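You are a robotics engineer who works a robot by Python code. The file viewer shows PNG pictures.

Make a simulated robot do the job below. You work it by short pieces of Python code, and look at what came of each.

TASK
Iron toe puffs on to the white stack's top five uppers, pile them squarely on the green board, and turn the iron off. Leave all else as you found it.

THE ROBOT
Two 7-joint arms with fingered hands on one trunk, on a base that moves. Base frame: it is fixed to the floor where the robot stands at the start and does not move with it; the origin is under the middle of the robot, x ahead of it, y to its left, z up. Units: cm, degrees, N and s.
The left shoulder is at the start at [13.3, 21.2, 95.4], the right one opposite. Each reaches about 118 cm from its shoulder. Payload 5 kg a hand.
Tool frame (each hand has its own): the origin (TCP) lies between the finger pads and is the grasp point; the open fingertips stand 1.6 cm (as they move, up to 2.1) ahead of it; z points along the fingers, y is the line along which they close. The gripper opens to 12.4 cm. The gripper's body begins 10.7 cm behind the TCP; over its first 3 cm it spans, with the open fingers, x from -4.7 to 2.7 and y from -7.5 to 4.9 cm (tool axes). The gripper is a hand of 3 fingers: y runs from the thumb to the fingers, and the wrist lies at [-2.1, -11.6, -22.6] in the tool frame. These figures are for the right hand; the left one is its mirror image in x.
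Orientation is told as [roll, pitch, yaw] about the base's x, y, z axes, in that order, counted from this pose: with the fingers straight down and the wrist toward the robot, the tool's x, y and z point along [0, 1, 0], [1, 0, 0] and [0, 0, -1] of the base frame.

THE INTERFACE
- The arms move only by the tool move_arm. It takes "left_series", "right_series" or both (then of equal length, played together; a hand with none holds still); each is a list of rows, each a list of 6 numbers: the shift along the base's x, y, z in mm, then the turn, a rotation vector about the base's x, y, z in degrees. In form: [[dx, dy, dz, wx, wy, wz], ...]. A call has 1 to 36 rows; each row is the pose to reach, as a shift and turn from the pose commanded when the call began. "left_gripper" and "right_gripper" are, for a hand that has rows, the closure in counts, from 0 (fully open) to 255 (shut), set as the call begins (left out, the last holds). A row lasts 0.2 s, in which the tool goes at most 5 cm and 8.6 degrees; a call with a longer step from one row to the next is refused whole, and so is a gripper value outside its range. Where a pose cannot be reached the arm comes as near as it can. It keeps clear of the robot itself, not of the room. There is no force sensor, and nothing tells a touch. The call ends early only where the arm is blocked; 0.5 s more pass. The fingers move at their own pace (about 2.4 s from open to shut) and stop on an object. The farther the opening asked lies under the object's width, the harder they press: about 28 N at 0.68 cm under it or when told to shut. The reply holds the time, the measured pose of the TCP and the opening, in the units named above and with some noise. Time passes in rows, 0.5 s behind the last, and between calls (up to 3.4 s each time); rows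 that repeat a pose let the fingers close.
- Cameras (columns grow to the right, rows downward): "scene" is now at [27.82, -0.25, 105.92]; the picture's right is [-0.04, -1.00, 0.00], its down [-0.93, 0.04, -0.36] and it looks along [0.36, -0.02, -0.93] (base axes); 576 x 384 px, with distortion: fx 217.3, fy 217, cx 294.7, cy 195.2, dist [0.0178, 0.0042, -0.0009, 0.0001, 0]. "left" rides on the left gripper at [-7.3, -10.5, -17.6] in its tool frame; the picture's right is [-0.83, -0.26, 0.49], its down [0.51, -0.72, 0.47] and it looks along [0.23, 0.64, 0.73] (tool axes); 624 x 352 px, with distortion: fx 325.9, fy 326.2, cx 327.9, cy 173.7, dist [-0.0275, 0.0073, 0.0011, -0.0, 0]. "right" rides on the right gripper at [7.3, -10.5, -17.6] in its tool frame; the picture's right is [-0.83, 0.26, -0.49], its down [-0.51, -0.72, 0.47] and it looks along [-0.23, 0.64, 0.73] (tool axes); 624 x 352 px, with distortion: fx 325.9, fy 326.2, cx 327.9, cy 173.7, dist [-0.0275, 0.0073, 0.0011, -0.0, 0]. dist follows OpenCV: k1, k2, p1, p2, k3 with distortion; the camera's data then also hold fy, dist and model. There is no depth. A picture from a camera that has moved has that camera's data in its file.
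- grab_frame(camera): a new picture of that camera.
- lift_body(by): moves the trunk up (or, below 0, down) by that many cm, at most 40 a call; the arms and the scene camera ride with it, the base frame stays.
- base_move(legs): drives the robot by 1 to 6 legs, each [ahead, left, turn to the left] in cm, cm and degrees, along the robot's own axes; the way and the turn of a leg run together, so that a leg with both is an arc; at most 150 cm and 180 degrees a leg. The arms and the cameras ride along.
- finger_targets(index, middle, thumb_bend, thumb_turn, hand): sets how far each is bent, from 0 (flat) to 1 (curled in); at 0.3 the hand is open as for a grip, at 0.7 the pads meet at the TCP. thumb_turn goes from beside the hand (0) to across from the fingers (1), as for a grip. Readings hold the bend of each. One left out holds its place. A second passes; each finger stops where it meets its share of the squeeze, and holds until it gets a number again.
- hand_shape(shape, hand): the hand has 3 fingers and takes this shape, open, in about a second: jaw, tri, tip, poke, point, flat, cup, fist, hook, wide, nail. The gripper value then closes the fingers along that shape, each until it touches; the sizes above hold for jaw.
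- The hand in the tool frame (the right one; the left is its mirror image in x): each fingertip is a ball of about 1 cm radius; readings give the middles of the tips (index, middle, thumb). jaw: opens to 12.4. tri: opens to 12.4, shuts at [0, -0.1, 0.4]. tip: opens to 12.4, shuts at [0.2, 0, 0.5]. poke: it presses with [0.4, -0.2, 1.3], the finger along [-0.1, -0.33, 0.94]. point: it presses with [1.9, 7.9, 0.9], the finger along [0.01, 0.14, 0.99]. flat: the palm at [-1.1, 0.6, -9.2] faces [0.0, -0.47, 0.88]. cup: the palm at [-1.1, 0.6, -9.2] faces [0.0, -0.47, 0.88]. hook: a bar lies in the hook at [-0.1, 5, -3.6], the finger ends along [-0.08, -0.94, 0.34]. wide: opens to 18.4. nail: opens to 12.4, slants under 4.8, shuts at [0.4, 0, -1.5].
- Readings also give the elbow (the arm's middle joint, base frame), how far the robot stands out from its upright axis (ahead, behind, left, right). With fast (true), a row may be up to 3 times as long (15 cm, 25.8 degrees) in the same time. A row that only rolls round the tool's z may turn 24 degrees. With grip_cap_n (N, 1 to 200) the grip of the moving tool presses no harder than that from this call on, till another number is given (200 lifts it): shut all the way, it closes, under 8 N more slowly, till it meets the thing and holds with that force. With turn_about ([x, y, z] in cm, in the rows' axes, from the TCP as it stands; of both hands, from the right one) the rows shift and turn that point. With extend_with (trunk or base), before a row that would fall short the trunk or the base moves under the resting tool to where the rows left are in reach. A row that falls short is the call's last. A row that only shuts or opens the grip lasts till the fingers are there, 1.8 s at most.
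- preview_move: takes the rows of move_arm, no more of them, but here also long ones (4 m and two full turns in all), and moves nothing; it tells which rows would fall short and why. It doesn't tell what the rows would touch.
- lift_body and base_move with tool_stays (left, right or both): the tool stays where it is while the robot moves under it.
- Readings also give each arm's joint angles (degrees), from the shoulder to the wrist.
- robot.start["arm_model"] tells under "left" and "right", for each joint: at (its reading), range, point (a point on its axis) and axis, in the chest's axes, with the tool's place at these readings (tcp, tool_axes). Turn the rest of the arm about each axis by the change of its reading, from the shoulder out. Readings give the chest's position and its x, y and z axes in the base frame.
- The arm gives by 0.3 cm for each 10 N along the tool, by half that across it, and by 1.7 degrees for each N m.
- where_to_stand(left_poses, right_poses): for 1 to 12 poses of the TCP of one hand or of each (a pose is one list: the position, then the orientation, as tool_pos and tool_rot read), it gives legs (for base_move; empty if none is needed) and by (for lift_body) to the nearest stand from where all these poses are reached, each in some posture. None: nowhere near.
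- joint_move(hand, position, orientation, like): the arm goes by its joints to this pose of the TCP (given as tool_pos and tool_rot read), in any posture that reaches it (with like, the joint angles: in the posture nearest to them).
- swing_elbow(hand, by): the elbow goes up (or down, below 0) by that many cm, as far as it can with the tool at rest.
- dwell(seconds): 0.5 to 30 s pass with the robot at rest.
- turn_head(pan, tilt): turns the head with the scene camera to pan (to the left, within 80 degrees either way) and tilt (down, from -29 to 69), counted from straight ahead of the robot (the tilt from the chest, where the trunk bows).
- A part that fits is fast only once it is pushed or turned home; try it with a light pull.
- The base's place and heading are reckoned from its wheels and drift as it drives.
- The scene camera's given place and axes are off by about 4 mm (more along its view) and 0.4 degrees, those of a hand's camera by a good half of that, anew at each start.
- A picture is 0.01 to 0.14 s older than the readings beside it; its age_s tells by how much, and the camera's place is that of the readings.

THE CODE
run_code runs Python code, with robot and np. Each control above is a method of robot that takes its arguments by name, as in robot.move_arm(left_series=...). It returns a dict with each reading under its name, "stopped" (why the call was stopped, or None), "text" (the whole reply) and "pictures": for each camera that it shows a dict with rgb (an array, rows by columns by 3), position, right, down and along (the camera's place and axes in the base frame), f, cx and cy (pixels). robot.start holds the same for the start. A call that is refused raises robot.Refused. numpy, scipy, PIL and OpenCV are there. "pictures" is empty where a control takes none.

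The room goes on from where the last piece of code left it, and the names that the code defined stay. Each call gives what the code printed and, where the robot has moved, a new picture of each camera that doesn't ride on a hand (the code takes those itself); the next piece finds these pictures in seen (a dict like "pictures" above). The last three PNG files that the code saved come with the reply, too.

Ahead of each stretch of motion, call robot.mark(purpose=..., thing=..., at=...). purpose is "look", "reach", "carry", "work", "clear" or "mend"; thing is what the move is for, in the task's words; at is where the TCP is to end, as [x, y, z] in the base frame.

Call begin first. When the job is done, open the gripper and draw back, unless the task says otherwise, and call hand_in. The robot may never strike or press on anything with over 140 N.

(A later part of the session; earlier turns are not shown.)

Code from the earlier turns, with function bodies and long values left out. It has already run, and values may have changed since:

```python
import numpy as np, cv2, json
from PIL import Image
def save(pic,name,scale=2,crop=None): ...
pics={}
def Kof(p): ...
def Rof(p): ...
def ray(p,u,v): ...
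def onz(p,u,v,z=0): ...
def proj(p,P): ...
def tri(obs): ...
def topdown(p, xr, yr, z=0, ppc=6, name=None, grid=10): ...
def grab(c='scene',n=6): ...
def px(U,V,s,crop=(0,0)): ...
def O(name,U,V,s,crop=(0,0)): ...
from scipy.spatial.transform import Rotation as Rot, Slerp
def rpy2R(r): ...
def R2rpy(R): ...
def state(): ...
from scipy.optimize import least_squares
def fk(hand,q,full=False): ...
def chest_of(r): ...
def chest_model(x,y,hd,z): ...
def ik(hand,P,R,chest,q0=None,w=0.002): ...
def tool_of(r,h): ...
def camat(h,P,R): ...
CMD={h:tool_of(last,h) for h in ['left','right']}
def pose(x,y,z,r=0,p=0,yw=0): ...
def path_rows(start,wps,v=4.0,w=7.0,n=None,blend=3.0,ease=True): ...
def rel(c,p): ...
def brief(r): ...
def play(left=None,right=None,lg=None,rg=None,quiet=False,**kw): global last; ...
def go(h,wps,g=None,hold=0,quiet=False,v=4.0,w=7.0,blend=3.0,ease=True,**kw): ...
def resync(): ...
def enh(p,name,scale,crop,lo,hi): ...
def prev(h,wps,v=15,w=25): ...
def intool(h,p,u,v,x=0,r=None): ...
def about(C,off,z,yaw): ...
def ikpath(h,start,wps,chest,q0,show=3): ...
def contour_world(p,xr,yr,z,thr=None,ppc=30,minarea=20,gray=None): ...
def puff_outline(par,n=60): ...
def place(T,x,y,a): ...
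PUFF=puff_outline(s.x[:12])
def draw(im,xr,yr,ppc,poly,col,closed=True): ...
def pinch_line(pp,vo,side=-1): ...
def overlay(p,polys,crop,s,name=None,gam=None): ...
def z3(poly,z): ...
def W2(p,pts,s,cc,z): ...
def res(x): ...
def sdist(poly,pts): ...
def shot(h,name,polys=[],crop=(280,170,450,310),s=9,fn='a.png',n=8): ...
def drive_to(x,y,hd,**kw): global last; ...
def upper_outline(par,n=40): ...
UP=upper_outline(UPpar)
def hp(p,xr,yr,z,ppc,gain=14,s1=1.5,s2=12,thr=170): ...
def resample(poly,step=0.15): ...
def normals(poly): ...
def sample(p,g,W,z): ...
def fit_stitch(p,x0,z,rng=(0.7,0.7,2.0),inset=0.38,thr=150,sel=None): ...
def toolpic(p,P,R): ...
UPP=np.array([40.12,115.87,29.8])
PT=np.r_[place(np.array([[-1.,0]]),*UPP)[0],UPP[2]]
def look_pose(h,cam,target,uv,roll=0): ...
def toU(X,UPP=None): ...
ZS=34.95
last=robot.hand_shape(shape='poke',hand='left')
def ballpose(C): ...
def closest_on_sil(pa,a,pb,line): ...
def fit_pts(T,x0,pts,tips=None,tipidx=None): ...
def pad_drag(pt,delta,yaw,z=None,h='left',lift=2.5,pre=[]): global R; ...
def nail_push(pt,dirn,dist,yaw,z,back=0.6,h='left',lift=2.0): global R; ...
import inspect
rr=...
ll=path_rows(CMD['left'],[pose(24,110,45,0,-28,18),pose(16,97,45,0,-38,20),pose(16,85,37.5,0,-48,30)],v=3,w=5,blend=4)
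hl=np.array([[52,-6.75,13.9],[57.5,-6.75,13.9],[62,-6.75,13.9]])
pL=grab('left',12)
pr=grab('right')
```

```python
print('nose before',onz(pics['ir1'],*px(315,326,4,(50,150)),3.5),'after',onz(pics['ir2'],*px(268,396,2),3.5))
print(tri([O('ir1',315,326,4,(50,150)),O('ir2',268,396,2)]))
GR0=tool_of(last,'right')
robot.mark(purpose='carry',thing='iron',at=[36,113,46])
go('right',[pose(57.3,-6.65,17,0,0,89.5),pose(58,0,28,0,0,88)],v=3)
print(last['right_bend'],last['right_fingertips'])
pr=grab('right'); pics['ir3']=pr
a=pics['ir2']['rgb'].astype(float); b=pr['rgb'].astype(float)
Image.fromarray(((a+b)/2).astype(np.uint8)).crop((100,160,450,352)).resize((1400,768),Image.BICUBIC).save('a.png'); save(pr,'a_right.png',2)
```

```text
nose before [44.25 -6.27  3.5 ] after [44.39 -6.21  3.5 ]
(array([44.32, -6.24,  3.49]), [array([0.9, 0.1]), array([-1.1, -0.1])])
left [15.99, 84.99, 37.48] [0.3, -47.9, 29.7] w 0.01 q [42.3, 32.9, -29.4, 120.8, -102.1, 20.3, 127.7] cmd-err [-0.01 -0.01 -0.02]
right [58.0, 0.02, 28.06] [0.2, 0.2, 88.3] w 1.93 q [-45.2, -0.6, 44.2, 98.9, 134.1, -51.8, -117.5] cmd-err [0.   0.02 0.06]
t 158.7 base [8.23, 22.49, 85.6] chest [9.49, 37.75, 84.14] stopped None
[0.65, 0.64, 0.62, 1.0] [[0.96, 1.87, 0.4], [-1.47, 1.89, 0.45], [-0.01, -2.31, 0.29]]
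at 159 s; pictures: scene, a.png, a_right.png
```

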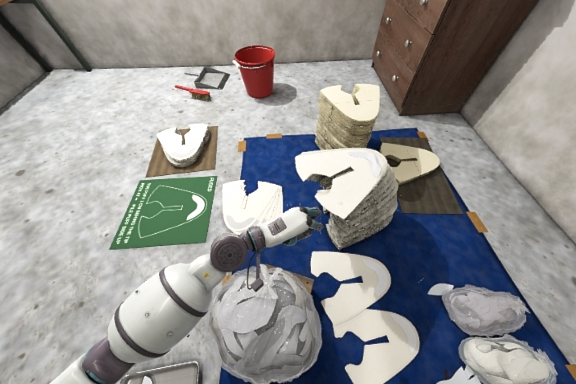

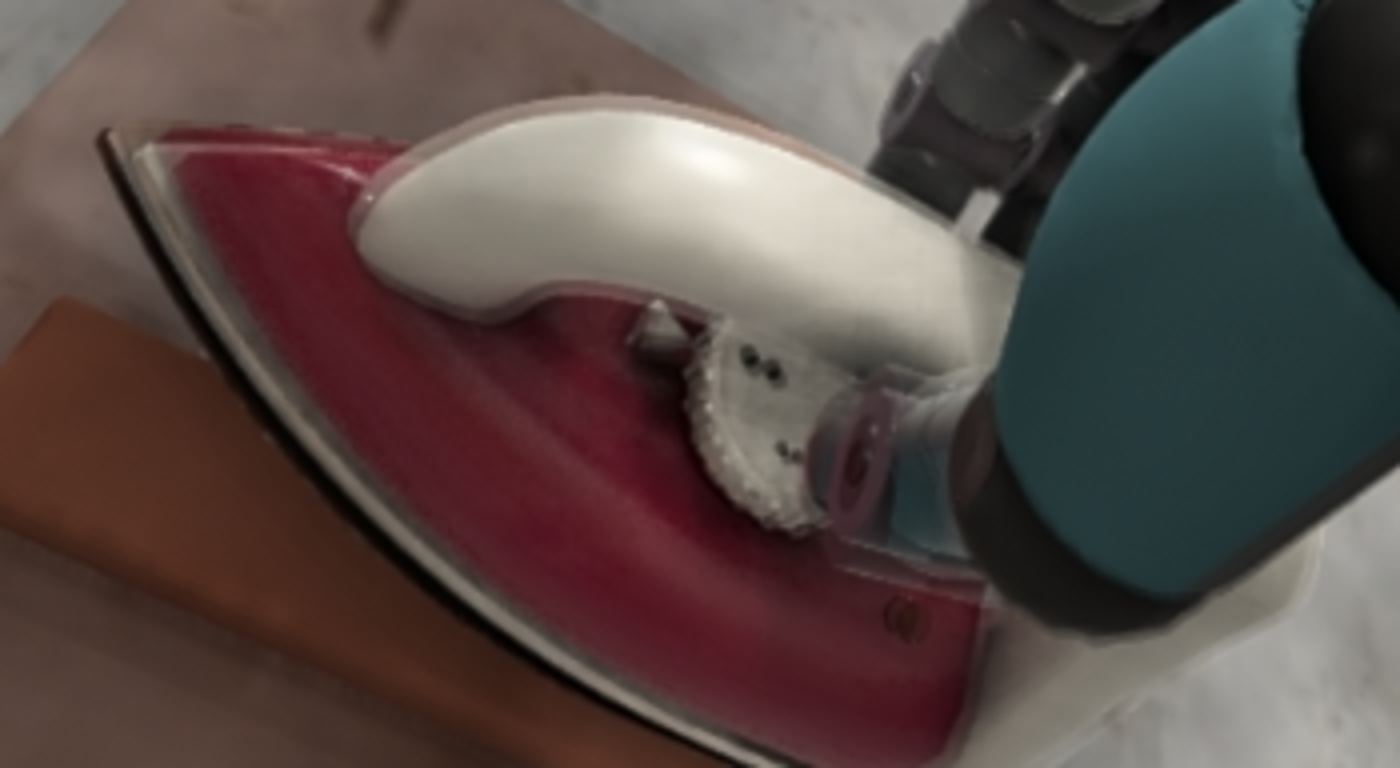

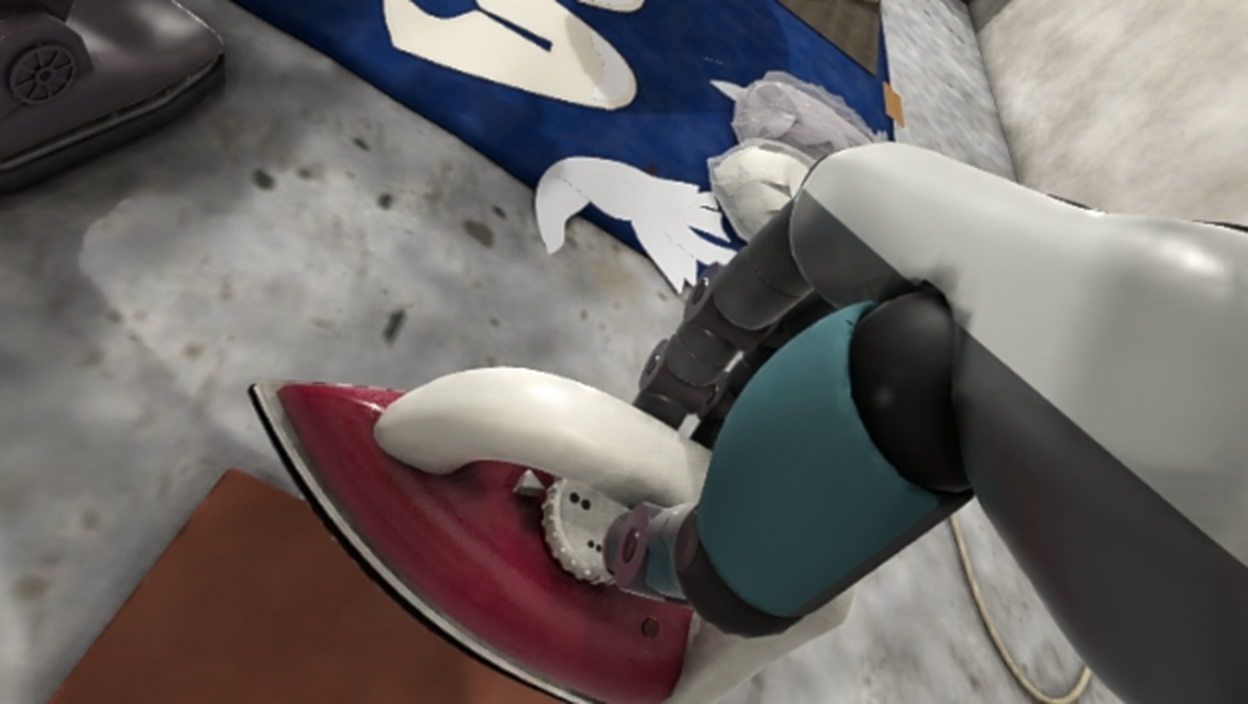

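```python
ch=chest_of(last)
def iron_pose(U,u0=-5.0,v0=-1.2,da=6,z=52):
    c=place(np.array([[u0,v0]]),*U)[0]
    return pose(c[0],c[1],z,0,0,U[2]+da+1.2)
hov=iron_pose(UPP,z=51)
print(hov[0],R2rpy(hov[1]))
wps=[pose(63,35,44,0,0,72),pose(56,80,55,0,0,50),pose(40,107,55,0,0,39),hov]
q=ikpath('right',CMD['right'],wps+[iron_pose(UPP,z=45)],ch,last['right_joint angles'],show=3)
print(prev('right',wps+[iron_pose(UPP,z=45)]))
print(list(pics.keys())[-25:])
ps=grab('scene',10); pics['sc_pre1']=ps
overlay(ps,[(z3(place(UP,*UPP),ZS),(255,0,0)),(z3(place(PUFF,*PT),ZS),(0,160,0))],(285,135,415,235),9,'a.png',gam=2)
```

```text
[ 36.38 112.34  51.  ] [ 0.  0. 37.]
0 [59.  4. 30.] [ 0.  0. 86.] [ -47.   -0.   44.  106.  134.  -46. -112.] err 0.0 0.0 dq 7 el [ 29. -10.  84.]
3 [60. 17. 36.] [ 0.  0. 80.] [-56.   6.  44. 124. 133. -28. -94.] err 0.0 0.0 dq 7 el [ 35. -10.  91.]
6 [62. 31. 42.] [ 0.  0. 74.] [-63.  17.  51. 138. 108. -12. -49.] err 0.0 0.1 dq 30 el [44. -7. 96.]
9 [62. 44. 46.] [ 0.  0. 68.] [-47.  24.  62. 141.  72. -31.   3.] err 3.5 5.4 dq 11 el [50. -7. 85.]
12 [59. 58. 50.] [ 0.  0. 61.] [-29.  46.  65. 141.  58. -57.  37.] err 5.8 8.5 dq 12 el [65.  5. 74.]
15 [57. 72. 53.] [ 0.  0. 54.] [-14.  75.  55. 141.  48. -79.  72.] err 3.1 4.3 dq 11 el [77. 26. 76.]
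18 [53. 85. 55.] [ 0.  0. 48.] [-16. 101.  53. 136.  49. -83.  99.] err 0.0 0.0 dq 9 el [78. 45. 86.]
21 [45. 98. 55.] [ 0.  0. 43.] [-22. 123.  58. 121.  56. -83. 111.] err 0.0 0.0 dq 7 el [71. 62. 91.]
24 [ 38. 110.  53.] [ 0.  0. 38.] [-28. 141.  62. 101.  62. -83. 114.] err 0.0 0.0 dq 7 el [62. 73. 91.]
26 [ 36. 112.  45.] [ 0.  0. 37.] [-39. 144.  67.  94.  55. -83. 115.] err 0.0 0.0 dq 7 el [59. 76. 83.]
9 rows: right hand would fall short: row 3, 4, 5, 6, 7, 8, 9 (row 3: joint 4 at its end (1 is at the shoulder); short by 2.0 cm and 1.0 degrees; another posture of the arm reaches the last pose; with extend_with the robot looks for a place from which the rows are in reach)
['l37', 'r38', 'l38', 'r39', 'l39', 'r40', 'l40', 's40', 'r41', 'l41', 'r42', 'l42', 'r43', 'r44', 'l44', 'r45', 'l45', 'r46', 'l46', 'r47', 'l47', 'ir1', 'heel1', 'ir2', 'ir3']
at 159 s; pictures: scene, a.png
```

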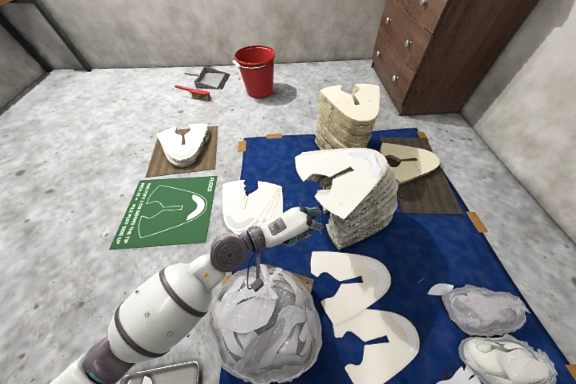

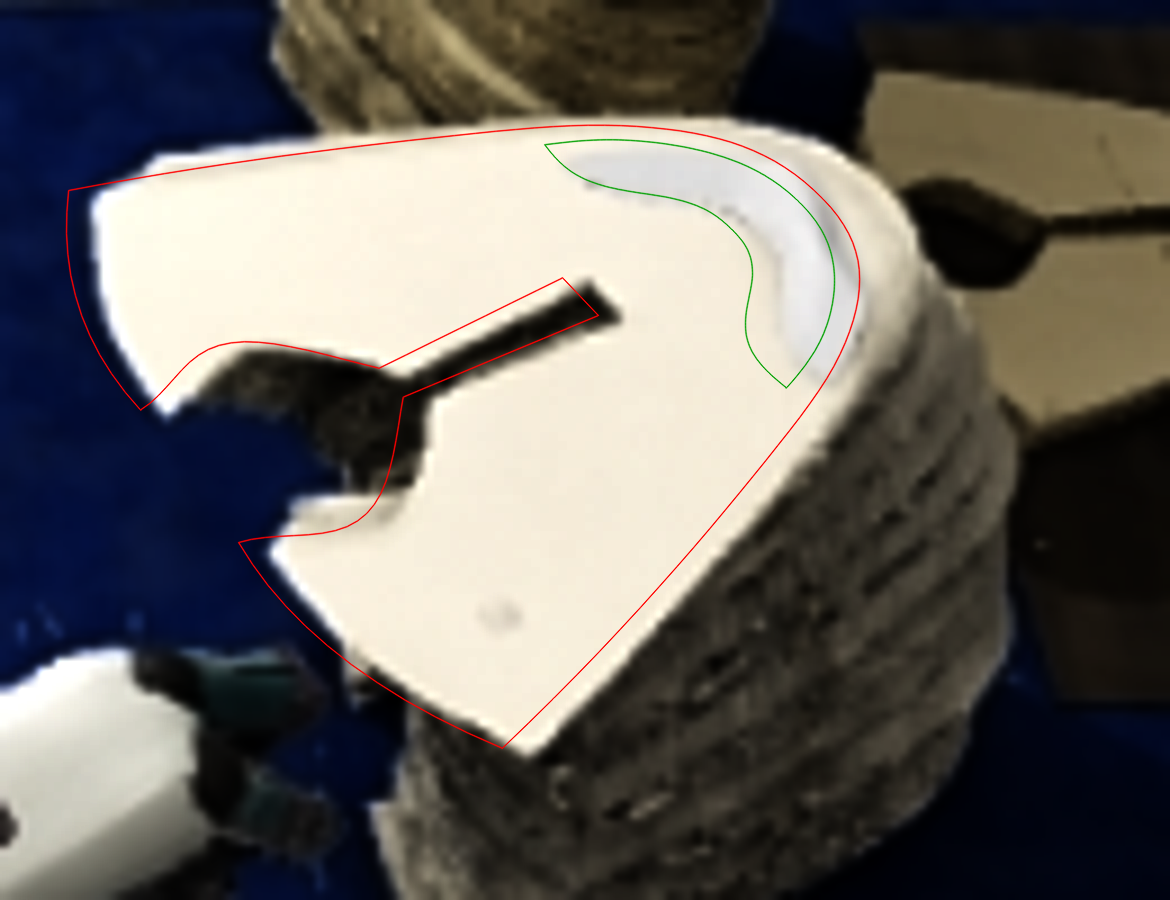

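```python
for wps in ([pose(72,25,31,0,0,84),pose(76,60,36,0,0,72),pose(66,92,50,0,0,55),pose(48,109,53,0,0,42),hov],
            [pose(68,25,30,0,0,88),pose(70,60,34,0,0,85),pose(62,92,50,0,0,65),pose(46,109,53,0,0,45),hov]):
    q=ikpath('right',CMD['right'],wps+[iron_pose(UPP,z=45)],ch,last['right_joint angles'],show=3)
    rows=path_rows(CMD['right'],wps+[iron_pose(UPP,z=45)],v=5,w=8,ease=False)
    print(robot.preview_move(right_series=[rel(CMD['right'],p) for p in rows])['text'][:600])
```

```text
0 [60.  4. 29.] [ 0.  0. 87.] [ -46.    2.   44.  103.  134.  -47. -112.] err 0.0 0.0 dq 5 el [ 31. -11.  83.]
3 [68. 17. 30.] [ 0.  0. 85.] [-48.  15.  45. 111. 133. -33. -96.] err 0.0 0.0 dq 5 el [42. -9. 84.]
6 [73. 31. 32.] [ 0.  0. 82.] [-53.  32.  47. 117. 134. -16. -80.] err 0.0 0.0 dq 7 el [55. -4. 88.]
9 [74. 45. 34.] [ 0.  0. 77.] [-63.  50.  53. 122. 161.   3. -87.] err 0.5 1.9 dq 21 el [67.  7. 91.]
12 [76. 60. 36.] [ 0.  0. 72.] [-63.  62.  59. 121. 161.  13. -75.] err 2.0 8.2 dq 4 el [73. 15. 88.]
15 [72. 73. 42.] [ 0.  0. 65.] [-63.  70.  65. 124. 161.  26. -66.] err 4.1 17.3 dq 4 el [76. 21. 86.]
18 [68. 86. 48.] [ 0.  0. 58.] [-63.  81.  71. 124. 161.  37. -58.] err 6.4 27.3 dq 4 el [78. 29. 83.]
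21 [60. 98. 51.] [ 0.  0. 51.] [  9. 144. -15. 111. 161.  13.  10.] err 3.9 17.7 dq 89 el [ 62.  62. 110.]
24 [ 49. 108.  53.] [ 0.  0. 43.] [  2. 144.  -1. 102. 161.   4.  19.] err 6.6 30.3 dq 5 el [ 61.  65. 107.]
27 [ 37. 112.  50.] [ 0.  0. 37.] [ -7. 144.  10. 100. 161.   5.  25.] err 9.1 41.0 dq 4 el [ 61.  69. 102.]
28 [ 36. 112.  45.] [ 0.  0. 37.] [-13. 144.  12.  98. 161.   9.  24.] err 9.1 40.8 dq 6 el [61. 71. 99.]
every row is in reach
right fingertips at the last pose, as now bent (base frame): [[37.4, 114.2, 44.6], [38.7, 112.2, 44.5], [34.5, 111.0, 44.7]]
0 [60.  5. 28.] [ 0.  0. 88.] [ -46.    2.   44.  103.  133.  -47. -113.] err 0.0 0.0 dq 5 el [ 31. -11.  83.]
3 [65. 18. 29.] [ 0.  0. 88.] [-48.  14.  44. 113. 131. -33. -97.] err 0.0 0.0 dq 5 el [41. -9. 84.]
6 [68. 33. 31.] [ 0.  0. 87.] [-53.  33.  44. 121. 131. -14. -81.] err 0.0 0.0 dq 7 el [56. -3. 88.]
9 [69. 47. 33.] [ 0.  0. 86.] [-63.  53.  51. 125. 161.   4. -94.] err 0.4 1.4 dq 25 el [68.  9. 90.]
12 [69. 62. 35.] [ 0.  0. 84.] [-63.  65.  58. 124. 161.  12. -83.] err 1.8 7.2 dq 4 el [74. 17. 87.]
15 [66. 75. 41.] [ 0.  0. 76.] [-63.  73.  65. 127. 161.  25. -72.] err 4.0 16.5 dq 4 el [76. 23. 85.]
18 [63. 88. 48.] [ 0.  0. 68.] [-63.  83.  72. 125. 161.  35. -63.] err 6.3 26.7 dq 3 el [78. 31. 82.]
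21 [55. 99. 51.] [ 0.  0. 56.] [  8. 144. -11. 112. 161.  14.   6.] err 4.1 18.4 dq 5 el [ 61.  62. 110.]
24 [ 45. 109.  53.] [ 0.  0. 44.] [  0. 144.   3. 102. 161.   5.  19.] err 7.2 33.0 dq 4 el [ 61.  66. 106.]
27 [ 36. 112.  45.] [ 0.  0. 37.] [-13. 144.  12.  98. 161.   9.  24.] err 9.1 40.8 dq 6 el [61. 71. 99.]
every row is in reach
right fingertips at the last pose, as now bent (base frame): [[37.4, 114.2, 44.6], [38.7, 112.2, 44.5], [34.5, 111.0, 44.7]]
at 159 s; pictures: scene
```

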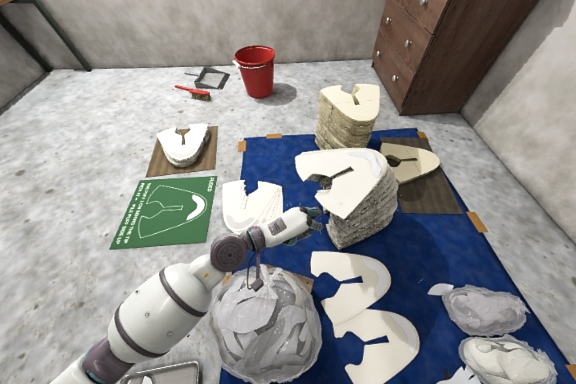

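```python
robot.mark(purpose='carry',thing='iron',at=[36.4,112.3,49])
hov=iron_pose(UPP,z=49)
go('right',[pose(68,25,30,0,0,88),pose(70,60,35,0,0,85),pose(62,90,50,0,0,65),pose(46,108,53,0,0,45),hov],v=4.2,w=6,blend=7)
print(last['right_bend'],last['right_fingertips'])
pr=grab('right'); pics['ir4']=pr; save(pr,'a_right.png',2)
pL=grab('left'); save(pL,'a_left.png',2)
ps=grab('scene'); save(ps,'a_scene.png',2)
```

```text
left [15.99, 85.01, 37.42] [0.2, -47.9, 29.7] w 0.01 q [42.5, 33.2, -29.8, 120.6, -101.7, 19.9, 127.4] cmd-err [-0.01  0.01 -0.08]
right [36.26, 112.39, 48.85] [0.0, 0.0, 37.0] w 1.96 q [-33.1, 144.7, 63.1, 95.4, 60.0, -81.4, 115.6] cmd-err [-0.12  0.05 -0.15]
t 166.6 base [8.23, 22.49, 85.6] chest [9.44, 37.68, 84.24] stopped None
[0.65, 0.65, 0.62, 1.0] [[0.96, 1.87, 0.4], [-1.47, 1.89, 0.45], [0.16, -2.22, 0.26]]
at 167 s; pictures: scene, a_right.png, a_left.png, a_scene.png
```

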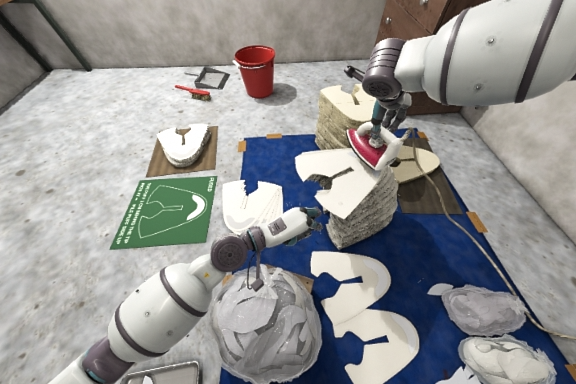

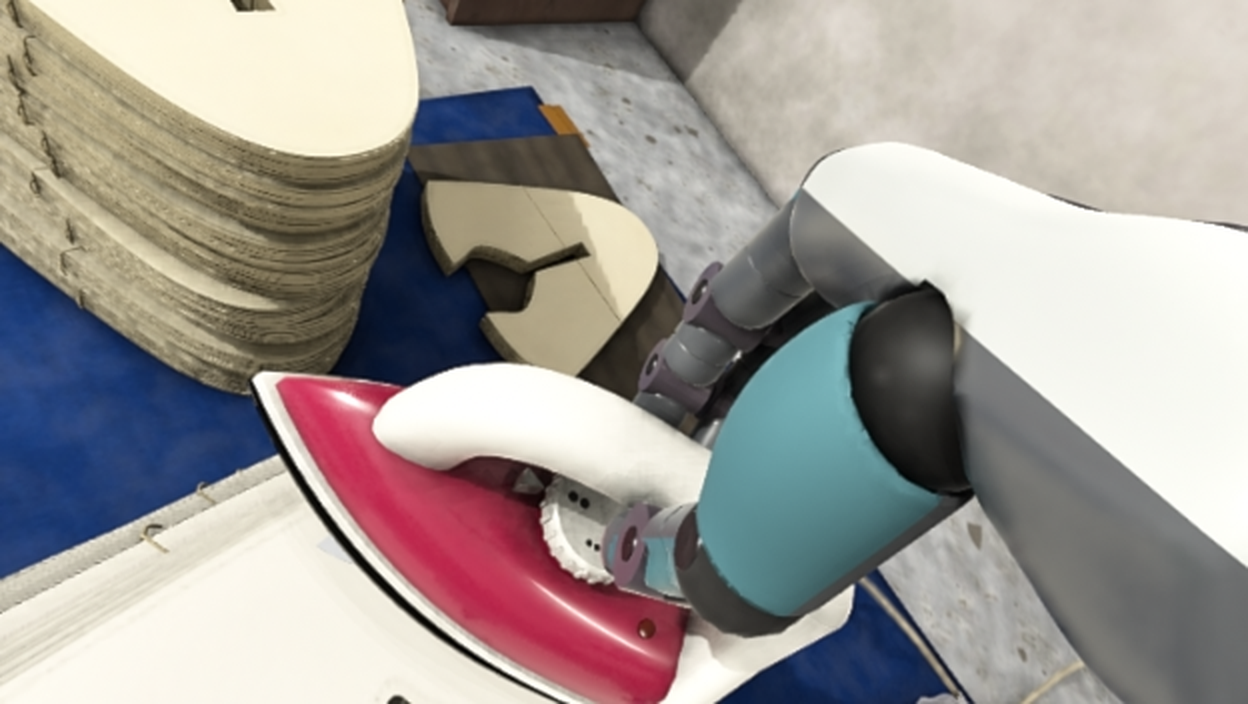

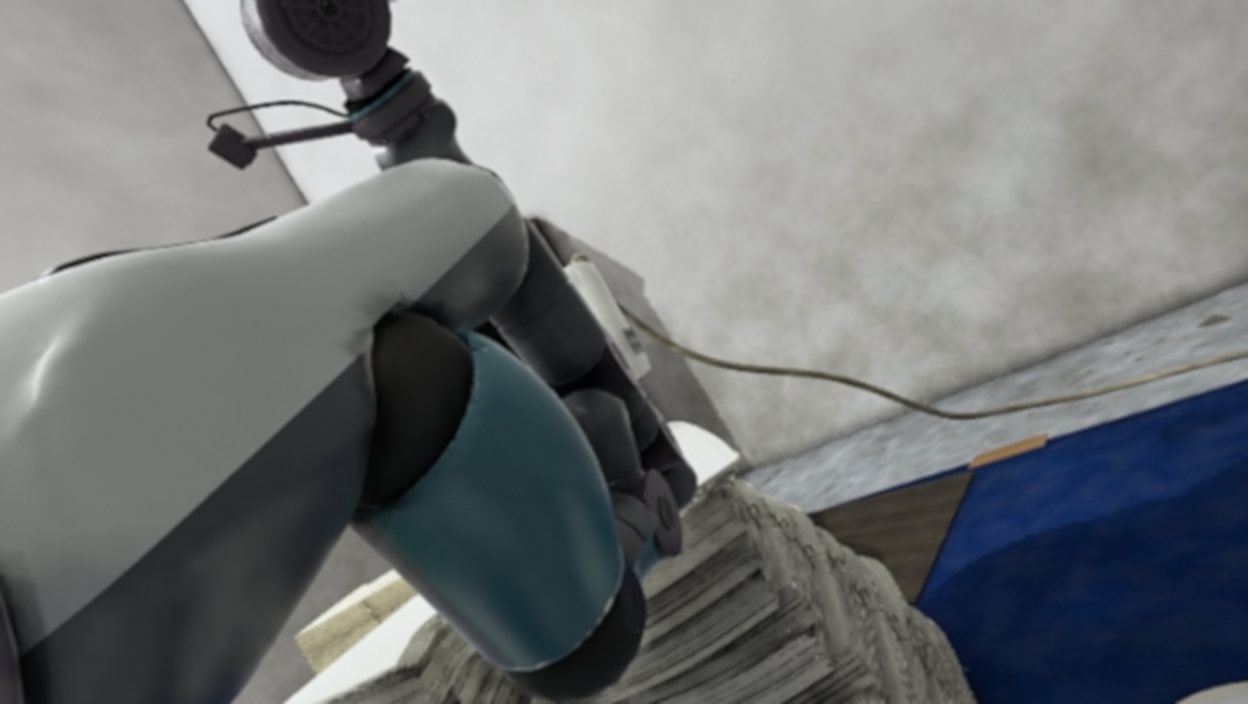

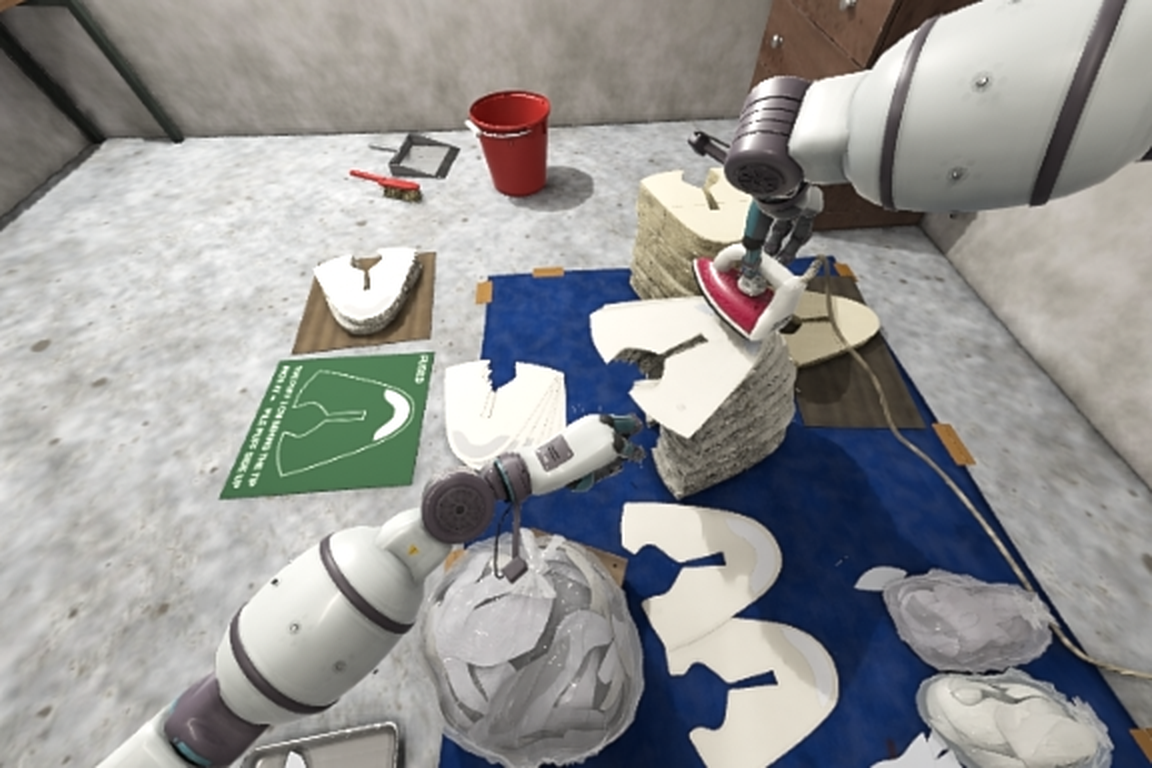

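```python
def ironcrop(p,fn): overlay(p,[],(115,170,355,340),5.5,fn)
ironcrop(pics['ir2'],'a.png'); ironcrop(pics['ir4'],'b.png')
```

```text
at 167 s; pictures: a.png, b.png
```

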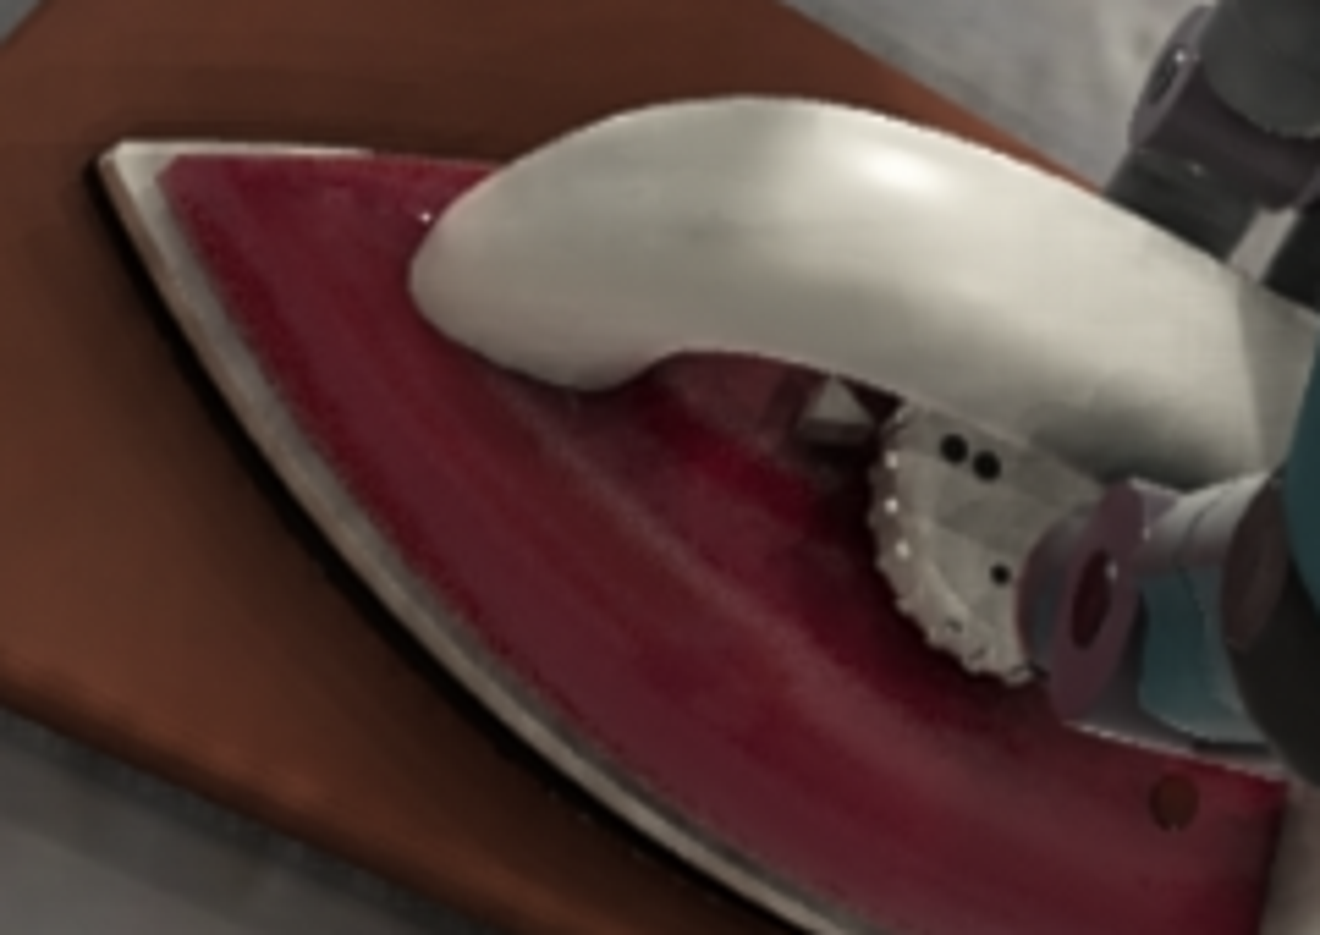

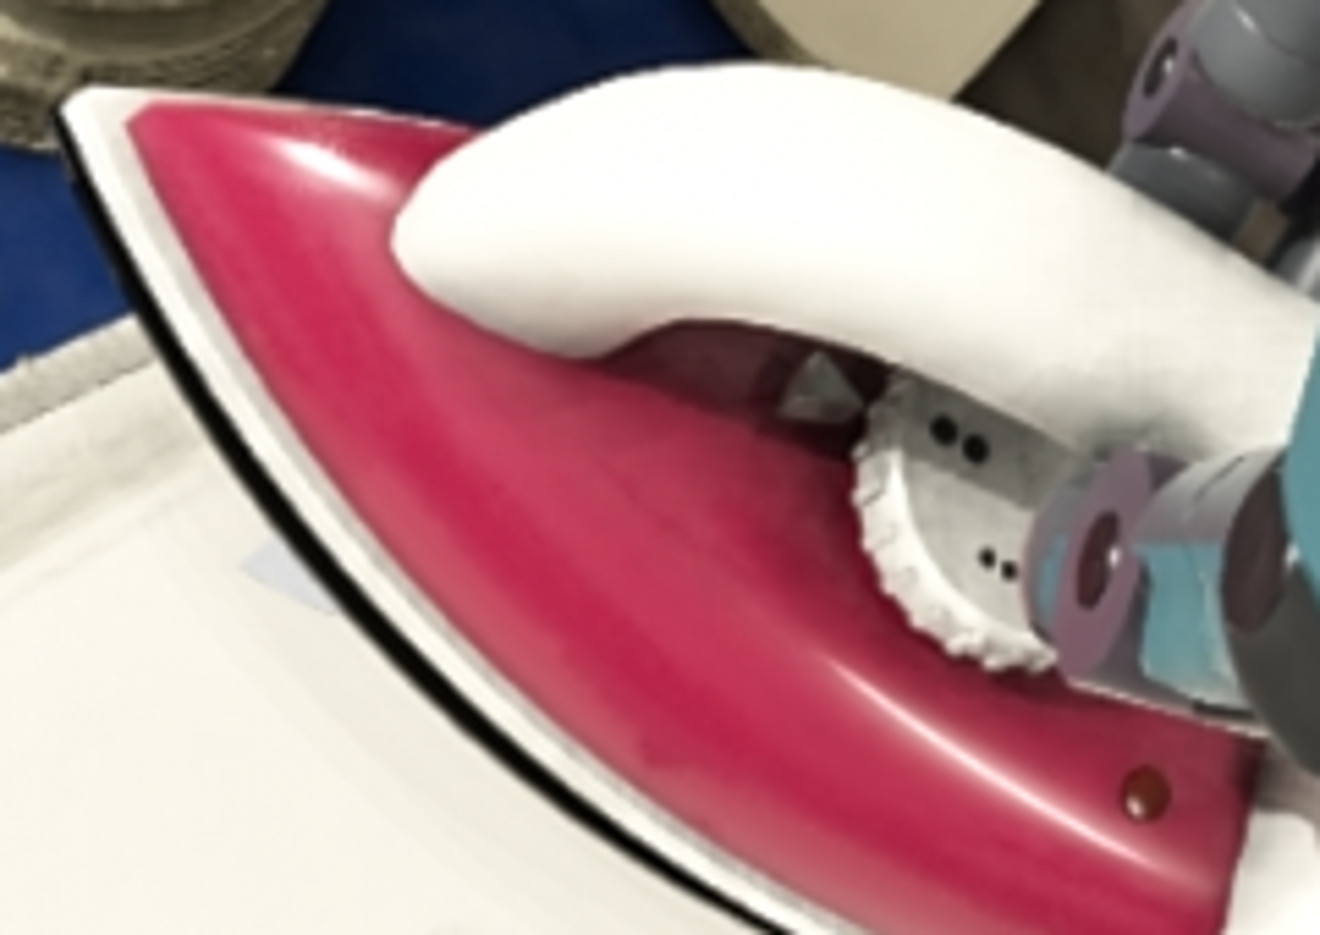

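```python
cc=(115,170); p2=pics['ir2']
f2=[(112,150,3.5),(170,167,3.9),(954,448,9.2),(987,465,9.2),(1001,574,9.2),(1174,800,7.0),(833,377,8.6)]
print('lamp tri',tri([O('ir1',927,707,4,(50,150)),O('ir2',1174,800,5.5,cc)]))
print('dot tri',tri([O('ir1',821,578,4,(50,150)),O('ir2',1001,574,5.5,cc)]))
print('red tri',tri([O('ir1',353,333,4,(50,150)),O('ir2',170,167,5.5,cc)]))
FW=np.array([onz(p2,*px(U,V,5.5,cc),z) for U,V,z in f2]); print(np.round(FW,2))
# sole edge from ir2 (upper border of the dark band)
ed=W2(p2,[(100,163),(170,295),(250,420),(350,550),(480,685),(620,800),(800,925)],5.5,cc,3.2); print(np.round(ed,2))
P0,R0=GR0
FT=(FW-P0)@R0
def iron_fit(p,obs,idx,r=None):
    P,R=tool_of(r or last,'right'); uv=np.array([px(U,V,5.5,cc) for U,V in obs])
    def X(x,T): return (Rot.from_rotvec(np.radians(x[3:])).apply(T-[0,0,-1.3])+[0,0,-1.3]+x[:3])@R.T+P
    s=least_squares(lambda x:np.r_[(proj(p,X(x,FT[idx]))-uv).ravel(),x[:3]/[0.4,0.25,0.4]*0.5,x[3:]/10],np.zeros(6))
    return s.x,np.round(s.fun[:2*len(idx)],1),(lambda T:X(s.x,T))
x,res,XI=iron_fit(pics['ir4'],[(72,97),(140,114),(944,431),(975,448),(988,558),(1145,792),(818,352)],list(range(7)))
print(np.round(x,2),res)
print(np.round((np.c_[ed,np.full(len(ed),2.3)]-P0)@R0,2))
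```

```text
lamp tri (array([60.69, -9.41,  8.37]), [array([0.1, 0.8]), array([-0.2, -1. ])])
dot tri (array([56.95, -8.28,  9.69]), [array([0.3, 0.9]), array([-0.4, -1.1])])
red tri (array([45.17, -6.09,  3.81]), [array([0.8, 0.1]), array([-1. , -0.2])])
[[44.41 -6.1   3.5 ]
 [45.25 -6.1   3.9 ]
 [55.99 -6.9   9.2 ]
 [56.5  -6.9   9.2 ]
 [57.17 -8.13  9.2 ]
 [61.39 -9.    7.  ]
 [54.27 -6.51  8.6 ]]
[[ 44.34  -6.23]
 [ 46.18  -7.47]
 [ 48.03  -8.53]
 [ 50.1   -9.52]
 [ 52.53 -10.4 ]
 [ 54.98 -11.01]
 [ 58.06 -11.54]]
[-0.17  0.06 -0.29 -2.37  3.01 90.  ] [ 0.5 -0.2 -0.8  0.3 -0.3 -0.2  0.   0.  -0.2  0.1  0.1 -0.4  0.6  0.4]
[[13.06  0.42 10.28]
 [11.21 -0.81 10.28]
 [ 9.36 -1.86 10.29]
 [ 7.29 -2.84 10.29]
 [ 4.85 -3.71 10.3 ]
 [ 2.4  -4.3  10.3 ]
 [-0.69 -4.82 10.31]]
at 167 s; pictures: none, as the robot has not moved
```

```python
P,R=tool_of(last,'right'); print(P,np.round(R,2),np.round(R0,2),last['right_tool_rot'])
print(np.round(proj(pics['ir4'],FT@R.T+P),1))
print(np.round([px(U,V,5.5,cc) for U,V in [(72,97),(140,114),(944,431),(975,448),(988,558),(1145,792),(818,352)]],1))
print(x, np.round(FT,2))
print(np.round(XI(FT),2))
```

```text
[ 36.26 112.39  48.85] [[-0.8 -0.6  0. ]
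 [-0.6  0.8 -0. ]
 [-0.  -0.  -1. ]] [[-1.    0.01  0.  ]
 [ 0.01  1.   -0.  ]
 [-0.   -0.   -1.  ]] [0.0, 0.0, 37.0]
[[189.7 470.5]
 [197.9 454.3]
 [300.8 278.3]
 [303.  271.8]
 [320.1 270.7]
 [329.8 237.4]
 [284.3 301.3]]
[[127.7 187.2]
 [140.  190.3]
 [286.2 248. ]
 [291.9 251. ]
 [294.2 271. ]
 [322.8 313.6]
 [263.3 233.6]]
[-0.17  0.06 -0.29 -2.37  3.01 90.  ] [[12.98  0.55  9.08]
 [12.15  0.55  8.68]
 [ 1.39 -0.2   3.4 ]
 [ 0.89 -0.2   3.4 ]
 [ 0.21 -1.43  3.4 ]
 [-4.01 -2.26  5.61]
 [ 3.12  0.18  3.99]]
[[ 28.65 123.71  40.83]
 [ 29.17 123.03  41.18]
 [ 35.18 113.73  45.83]
 [ 35.49 113.34  45.8 ]
 [ 34.91 112.06  45.76]
 [ 36.67 108.27  43.32]
 [ 34.44 115.37  45.33]]
at 167 s; pictures: none, as the robot has not moved
```

```python
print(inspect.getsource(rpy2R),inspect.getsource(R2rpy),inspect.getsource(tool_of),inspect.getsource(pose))
R0=np.array([[0,1,0],[1,0,0],[0,0,-1.]])
import types
used=set()
def names(co):
    s=set(co.co_names)
    for c in co.co_consts:
        if isinstance(c,types.CodeType): s|=names(c)
    return s
G_=globals()
for k_,f_ in list(G_.items()):
    if isinstance(f_,types.FunctionType) and f_.__globals__ is G_:
        for n_ in names(f_.__code__):
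            if n_ in G_ and not callable(G_[n_]) and not isinstance(G_[n_],types.ModuleType): used.add((n_,k_))
from collections import defaultdict
dd=defaultdict(list)
for a_,b_ in used: dd[a_].append(b_)
print({k:v[:4] for k,v in dd.items()})
print(np.round(tool_of(last,'right')[1],2), R2rpy(CMD['right'][1]), R2rpy(CMD['left'][1]))
xf,res,XI=iron_fit(pics['ir4'],[(72,97),(140,114),(944,431),(975,448),(988,558),(1145,792),(818,352)],list(range(7)))
print(np.round(xf,2),res)
```

```text
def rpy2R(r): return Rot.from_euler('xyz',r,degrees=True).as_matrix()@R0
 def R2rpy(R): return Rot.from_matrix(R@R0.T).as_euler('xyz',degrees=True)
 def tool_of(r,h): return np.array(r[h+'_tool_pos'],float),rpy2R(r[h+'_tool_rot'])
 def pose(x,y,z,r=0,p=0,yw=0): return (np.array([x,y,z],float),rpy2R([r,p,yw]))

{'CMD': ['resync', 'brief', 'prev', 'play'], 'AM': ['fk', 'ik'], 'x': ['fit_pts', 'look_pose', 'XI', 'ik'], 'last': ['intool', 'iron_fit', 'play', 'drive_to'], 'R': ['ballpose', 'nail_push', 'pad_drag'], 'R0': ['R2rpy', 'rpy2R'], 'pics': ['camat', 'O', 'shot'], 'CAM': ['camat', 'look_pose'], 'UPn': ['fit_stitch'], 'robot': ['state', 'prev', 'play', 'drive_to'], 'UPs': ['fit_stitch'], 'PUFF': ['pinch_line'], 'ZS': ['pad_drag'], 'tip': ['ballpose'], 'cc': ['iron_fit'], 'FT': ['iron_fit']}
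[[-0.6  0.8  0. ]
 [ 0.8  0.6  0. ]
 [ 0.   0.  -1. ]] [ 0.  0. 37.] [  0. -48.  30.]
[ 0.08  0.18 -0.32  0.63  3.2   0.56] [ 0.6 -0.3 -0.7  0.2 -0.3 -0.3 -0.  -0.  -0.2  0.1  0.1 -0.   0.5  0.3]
at 167 s; pictures: none, as the robot has not moved
```

```python
sx=np.array([13.0,11.2,9.36,7.29,4.85,2.4,-0.7,-4,-7.4]); hw=np.array([0.15,1.2,2.15,3.05,3.8,4.25,4.65,4.7,4.5]); cy=0.55-(13.06-sx)*0.045
SOLE=np.r_[np.c_[sx,cy-hw],np.c_[sx,cy+hw][::-1]]; SOLE=np.c_[SOLE,np.full(len(SOLE),10.3)]
tipw=onz(pics['ir4'],*px(243,570,5.5,cc),35.05); print('puff far tip',toU(tipw))
print('template tips',PUFF[np.argmax(PUFF[:,1])]-[1,0])
def sole_uv(ps_,U): return np.array([toU(q,U)[:2] for q in SOLE@ps_[1].T+ps_[0]])
im=np.full((700,900,3),255,np.uint8); xr=(-14,3.5); yr=(-11,14); ppc=36
draw(im,xr,yr,ppc,UP,(0,0,0))
c0=np.array([-3.0,0]); 
for a_,col in [(0,(0,160,0)),(5.6,(0,0,255)),(-5.6,(200,0,200))]:
    draw(im,xr,yr,ppc,place(PUFF-[1,0]-c0,c0[0],c0[1],a_),col)
draw(im,xr,yr,ppc,sole_uv(iron_pose(UPP,u0=-4.9,v0=-1.2,da=7),UPP),(255,0,0))
t_=toU(tipw); cv2.circle(im,(int((yr[1]-t_[1])*ppc),int((xr[1]-t_[0])*ppc)),5,(255,128,0),-1)
Image.fromarray(im).save('a.png')
overlay(pics['l47'],[(z3(place(UP,*UPP),ZS),(255,0,0)),(z3(place(PUFF,*PT),ZS),(0,160,0))],(320,120,560,300),5,'b.png')
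```

```text
puff far tip [-8.53  7.09 35.05]
template tips [-8.17  7.77]
at 167 s; pictures: a.png, b.png
```

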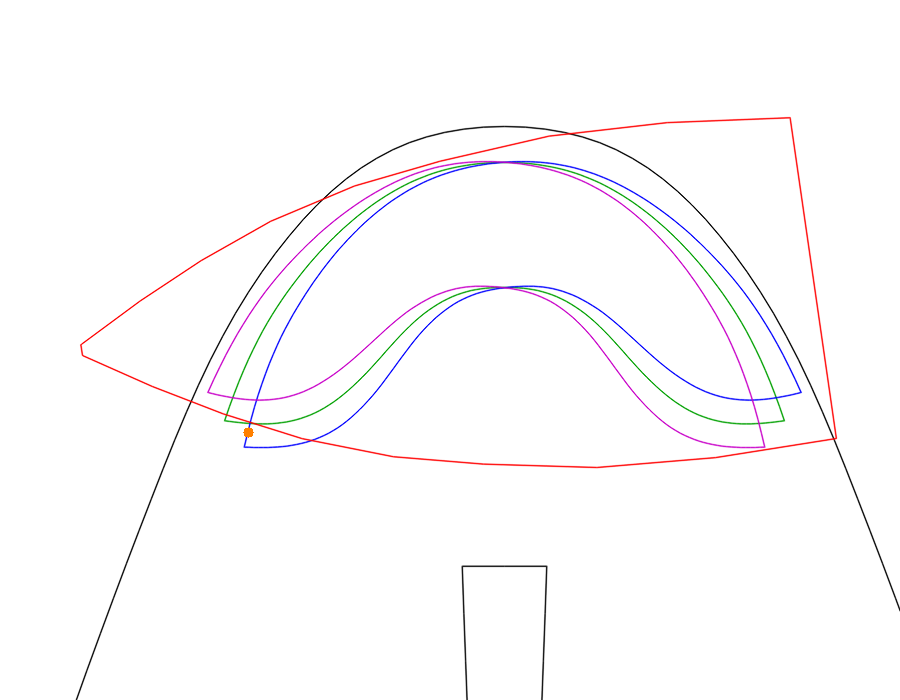

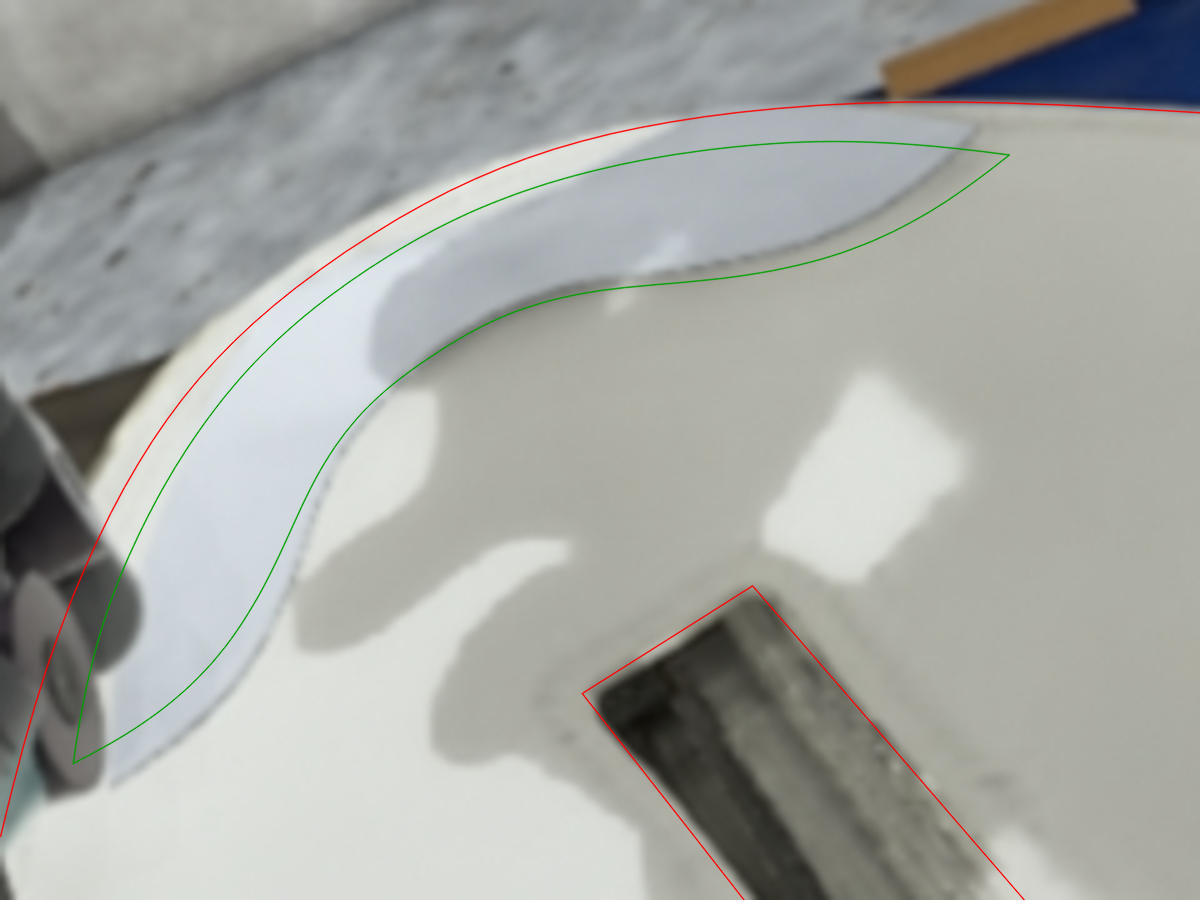

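```python
from scipy.optimize import minimize
from matplotlib.path import Path as MP
def best_press(puff_uv,U):
    def m(x):
        S=sole_uv(iron_pose(U,*x),U); 
        d=np.array([cv2.pointPolygonTest(S.astype(np.float32),(float(a),float(b)),True) for a,b in puff_uv[::3]])
        return -d.min()
    s=minimize(m,[-5,-1,10],method='Nelder-Mead',options=dict(initial_simplex=np.array([[-5,-1,10],[-4.6,-1,10],[-5,-.5,10],[-5,-1,13.]]))); return s.x,-s.fun
c0=np.array([-3.0,0]); puv=place(PUFF-[1,0]-c0,c0[0],c0[1],5.6)
xp,mg=best_press(puv,UPP); print(xp,mg)
robot.mark(purpose='work',thing='toe puff 1 (press with the iron)',at=list(np.round(iron_pose(UPP,*xp,z=44.6)[0],1)))
go('right',[iron_pose(UPP,*xp,z=46.5),iron_pose(UPP,*xp,z=44.6)],v=0.9,w=3,blend=0.5)
t0=last['clock']; print(last['right_fingertips'])
pr=grab('right',3); pics['pr1']=pr; ironcrop(pr,'a.png')
pL=grab('left',3); save(pL,'a_left.png',2)
```

```text
Traceback (most recent call last):
  File "code93", line 2, in <module>
    from matplotlib.path import Path as MP
ModuleNotFoundError: No module named 'matplotlib'
at 167 s; pictures: none, as the robot has not moved
```

```python
from scipy.optimize import minimize
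def best_press(puff_uv,U):
    def m(x):
        S=sole_uv(iron_pose(U,*x),U); 
        d=np.array([cv2.pointPolygonTest(S.astype(np.float32),(float(a),float(b)),True) for a,b in puff_uv[::3]])
        return -d.min()
    s=minimize(m,[-5,-1,10],method='Nelder-Mead',options=dict(initial_simplex=np.array([[-5,-1,10],[-4.6,-1,10],[-5,-.5,10],[-5,-1,13.]]))); return s.x,-s.fun
c0=np.array([-3.0,0]); puv=place(PUFF-[1,0]-c0,c0[0],c0[1],5.6)
xp,mg=best_press(puv,UPP); print(xp,mg)
assert abs(xp[0]+5)<1 and abs(xp[1]+1)<1.2 and 4<xp[2]<20
robot.mark(purpose='work',thing='toe puff 1 (press with the iron)',at=[float(v) for v in np.round(iron_pose(UPP,*xp,z=44.6)[0],1)])
go('right',[iron_pose(UPP,*xp,z=46.5),iron_pose(UPP,*xp,z=44.6)],v=0.9,w=3,blend=0.5)
t0=last['clock']; print(last['right_fingertips'])
pr=grab('right',3); pics['pr1']=pr; ironcrop(pr,'a.png')
pL=grab('left',3); save(pL,'a_left.png',2)
```

```text
[-4.95 -0.32 14.25] 0.41280513691437715
left [15.98, 85.01, 37.44] [0.2, -48.0, 29.6] w 0.01 q [42.5, 33.2, -29.9, 120.5, -101.6, 19.9, 127.3] cmd-err [-0.02  0.01 -0.06]
right [35.9, 113.03, 44.65] [0.0, 0.0, 45.1] w 1.97 q [-38.5, 143.6, 65.4, 94.4, 53.7, -76.5, 109.4] cmd-err [-0.08 -0.11  0.05]
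t 169.1 base [8.23, 22.49, 85.6] chest [9.42, 37.66, 84.27] stopped None
[[0.96, 1.87, 0.4], [-1.47, 1.89, 0.45], [0.16, -2.22, 0.26]]
at 169 s; pictures: scene, a.png, a_left.png
```

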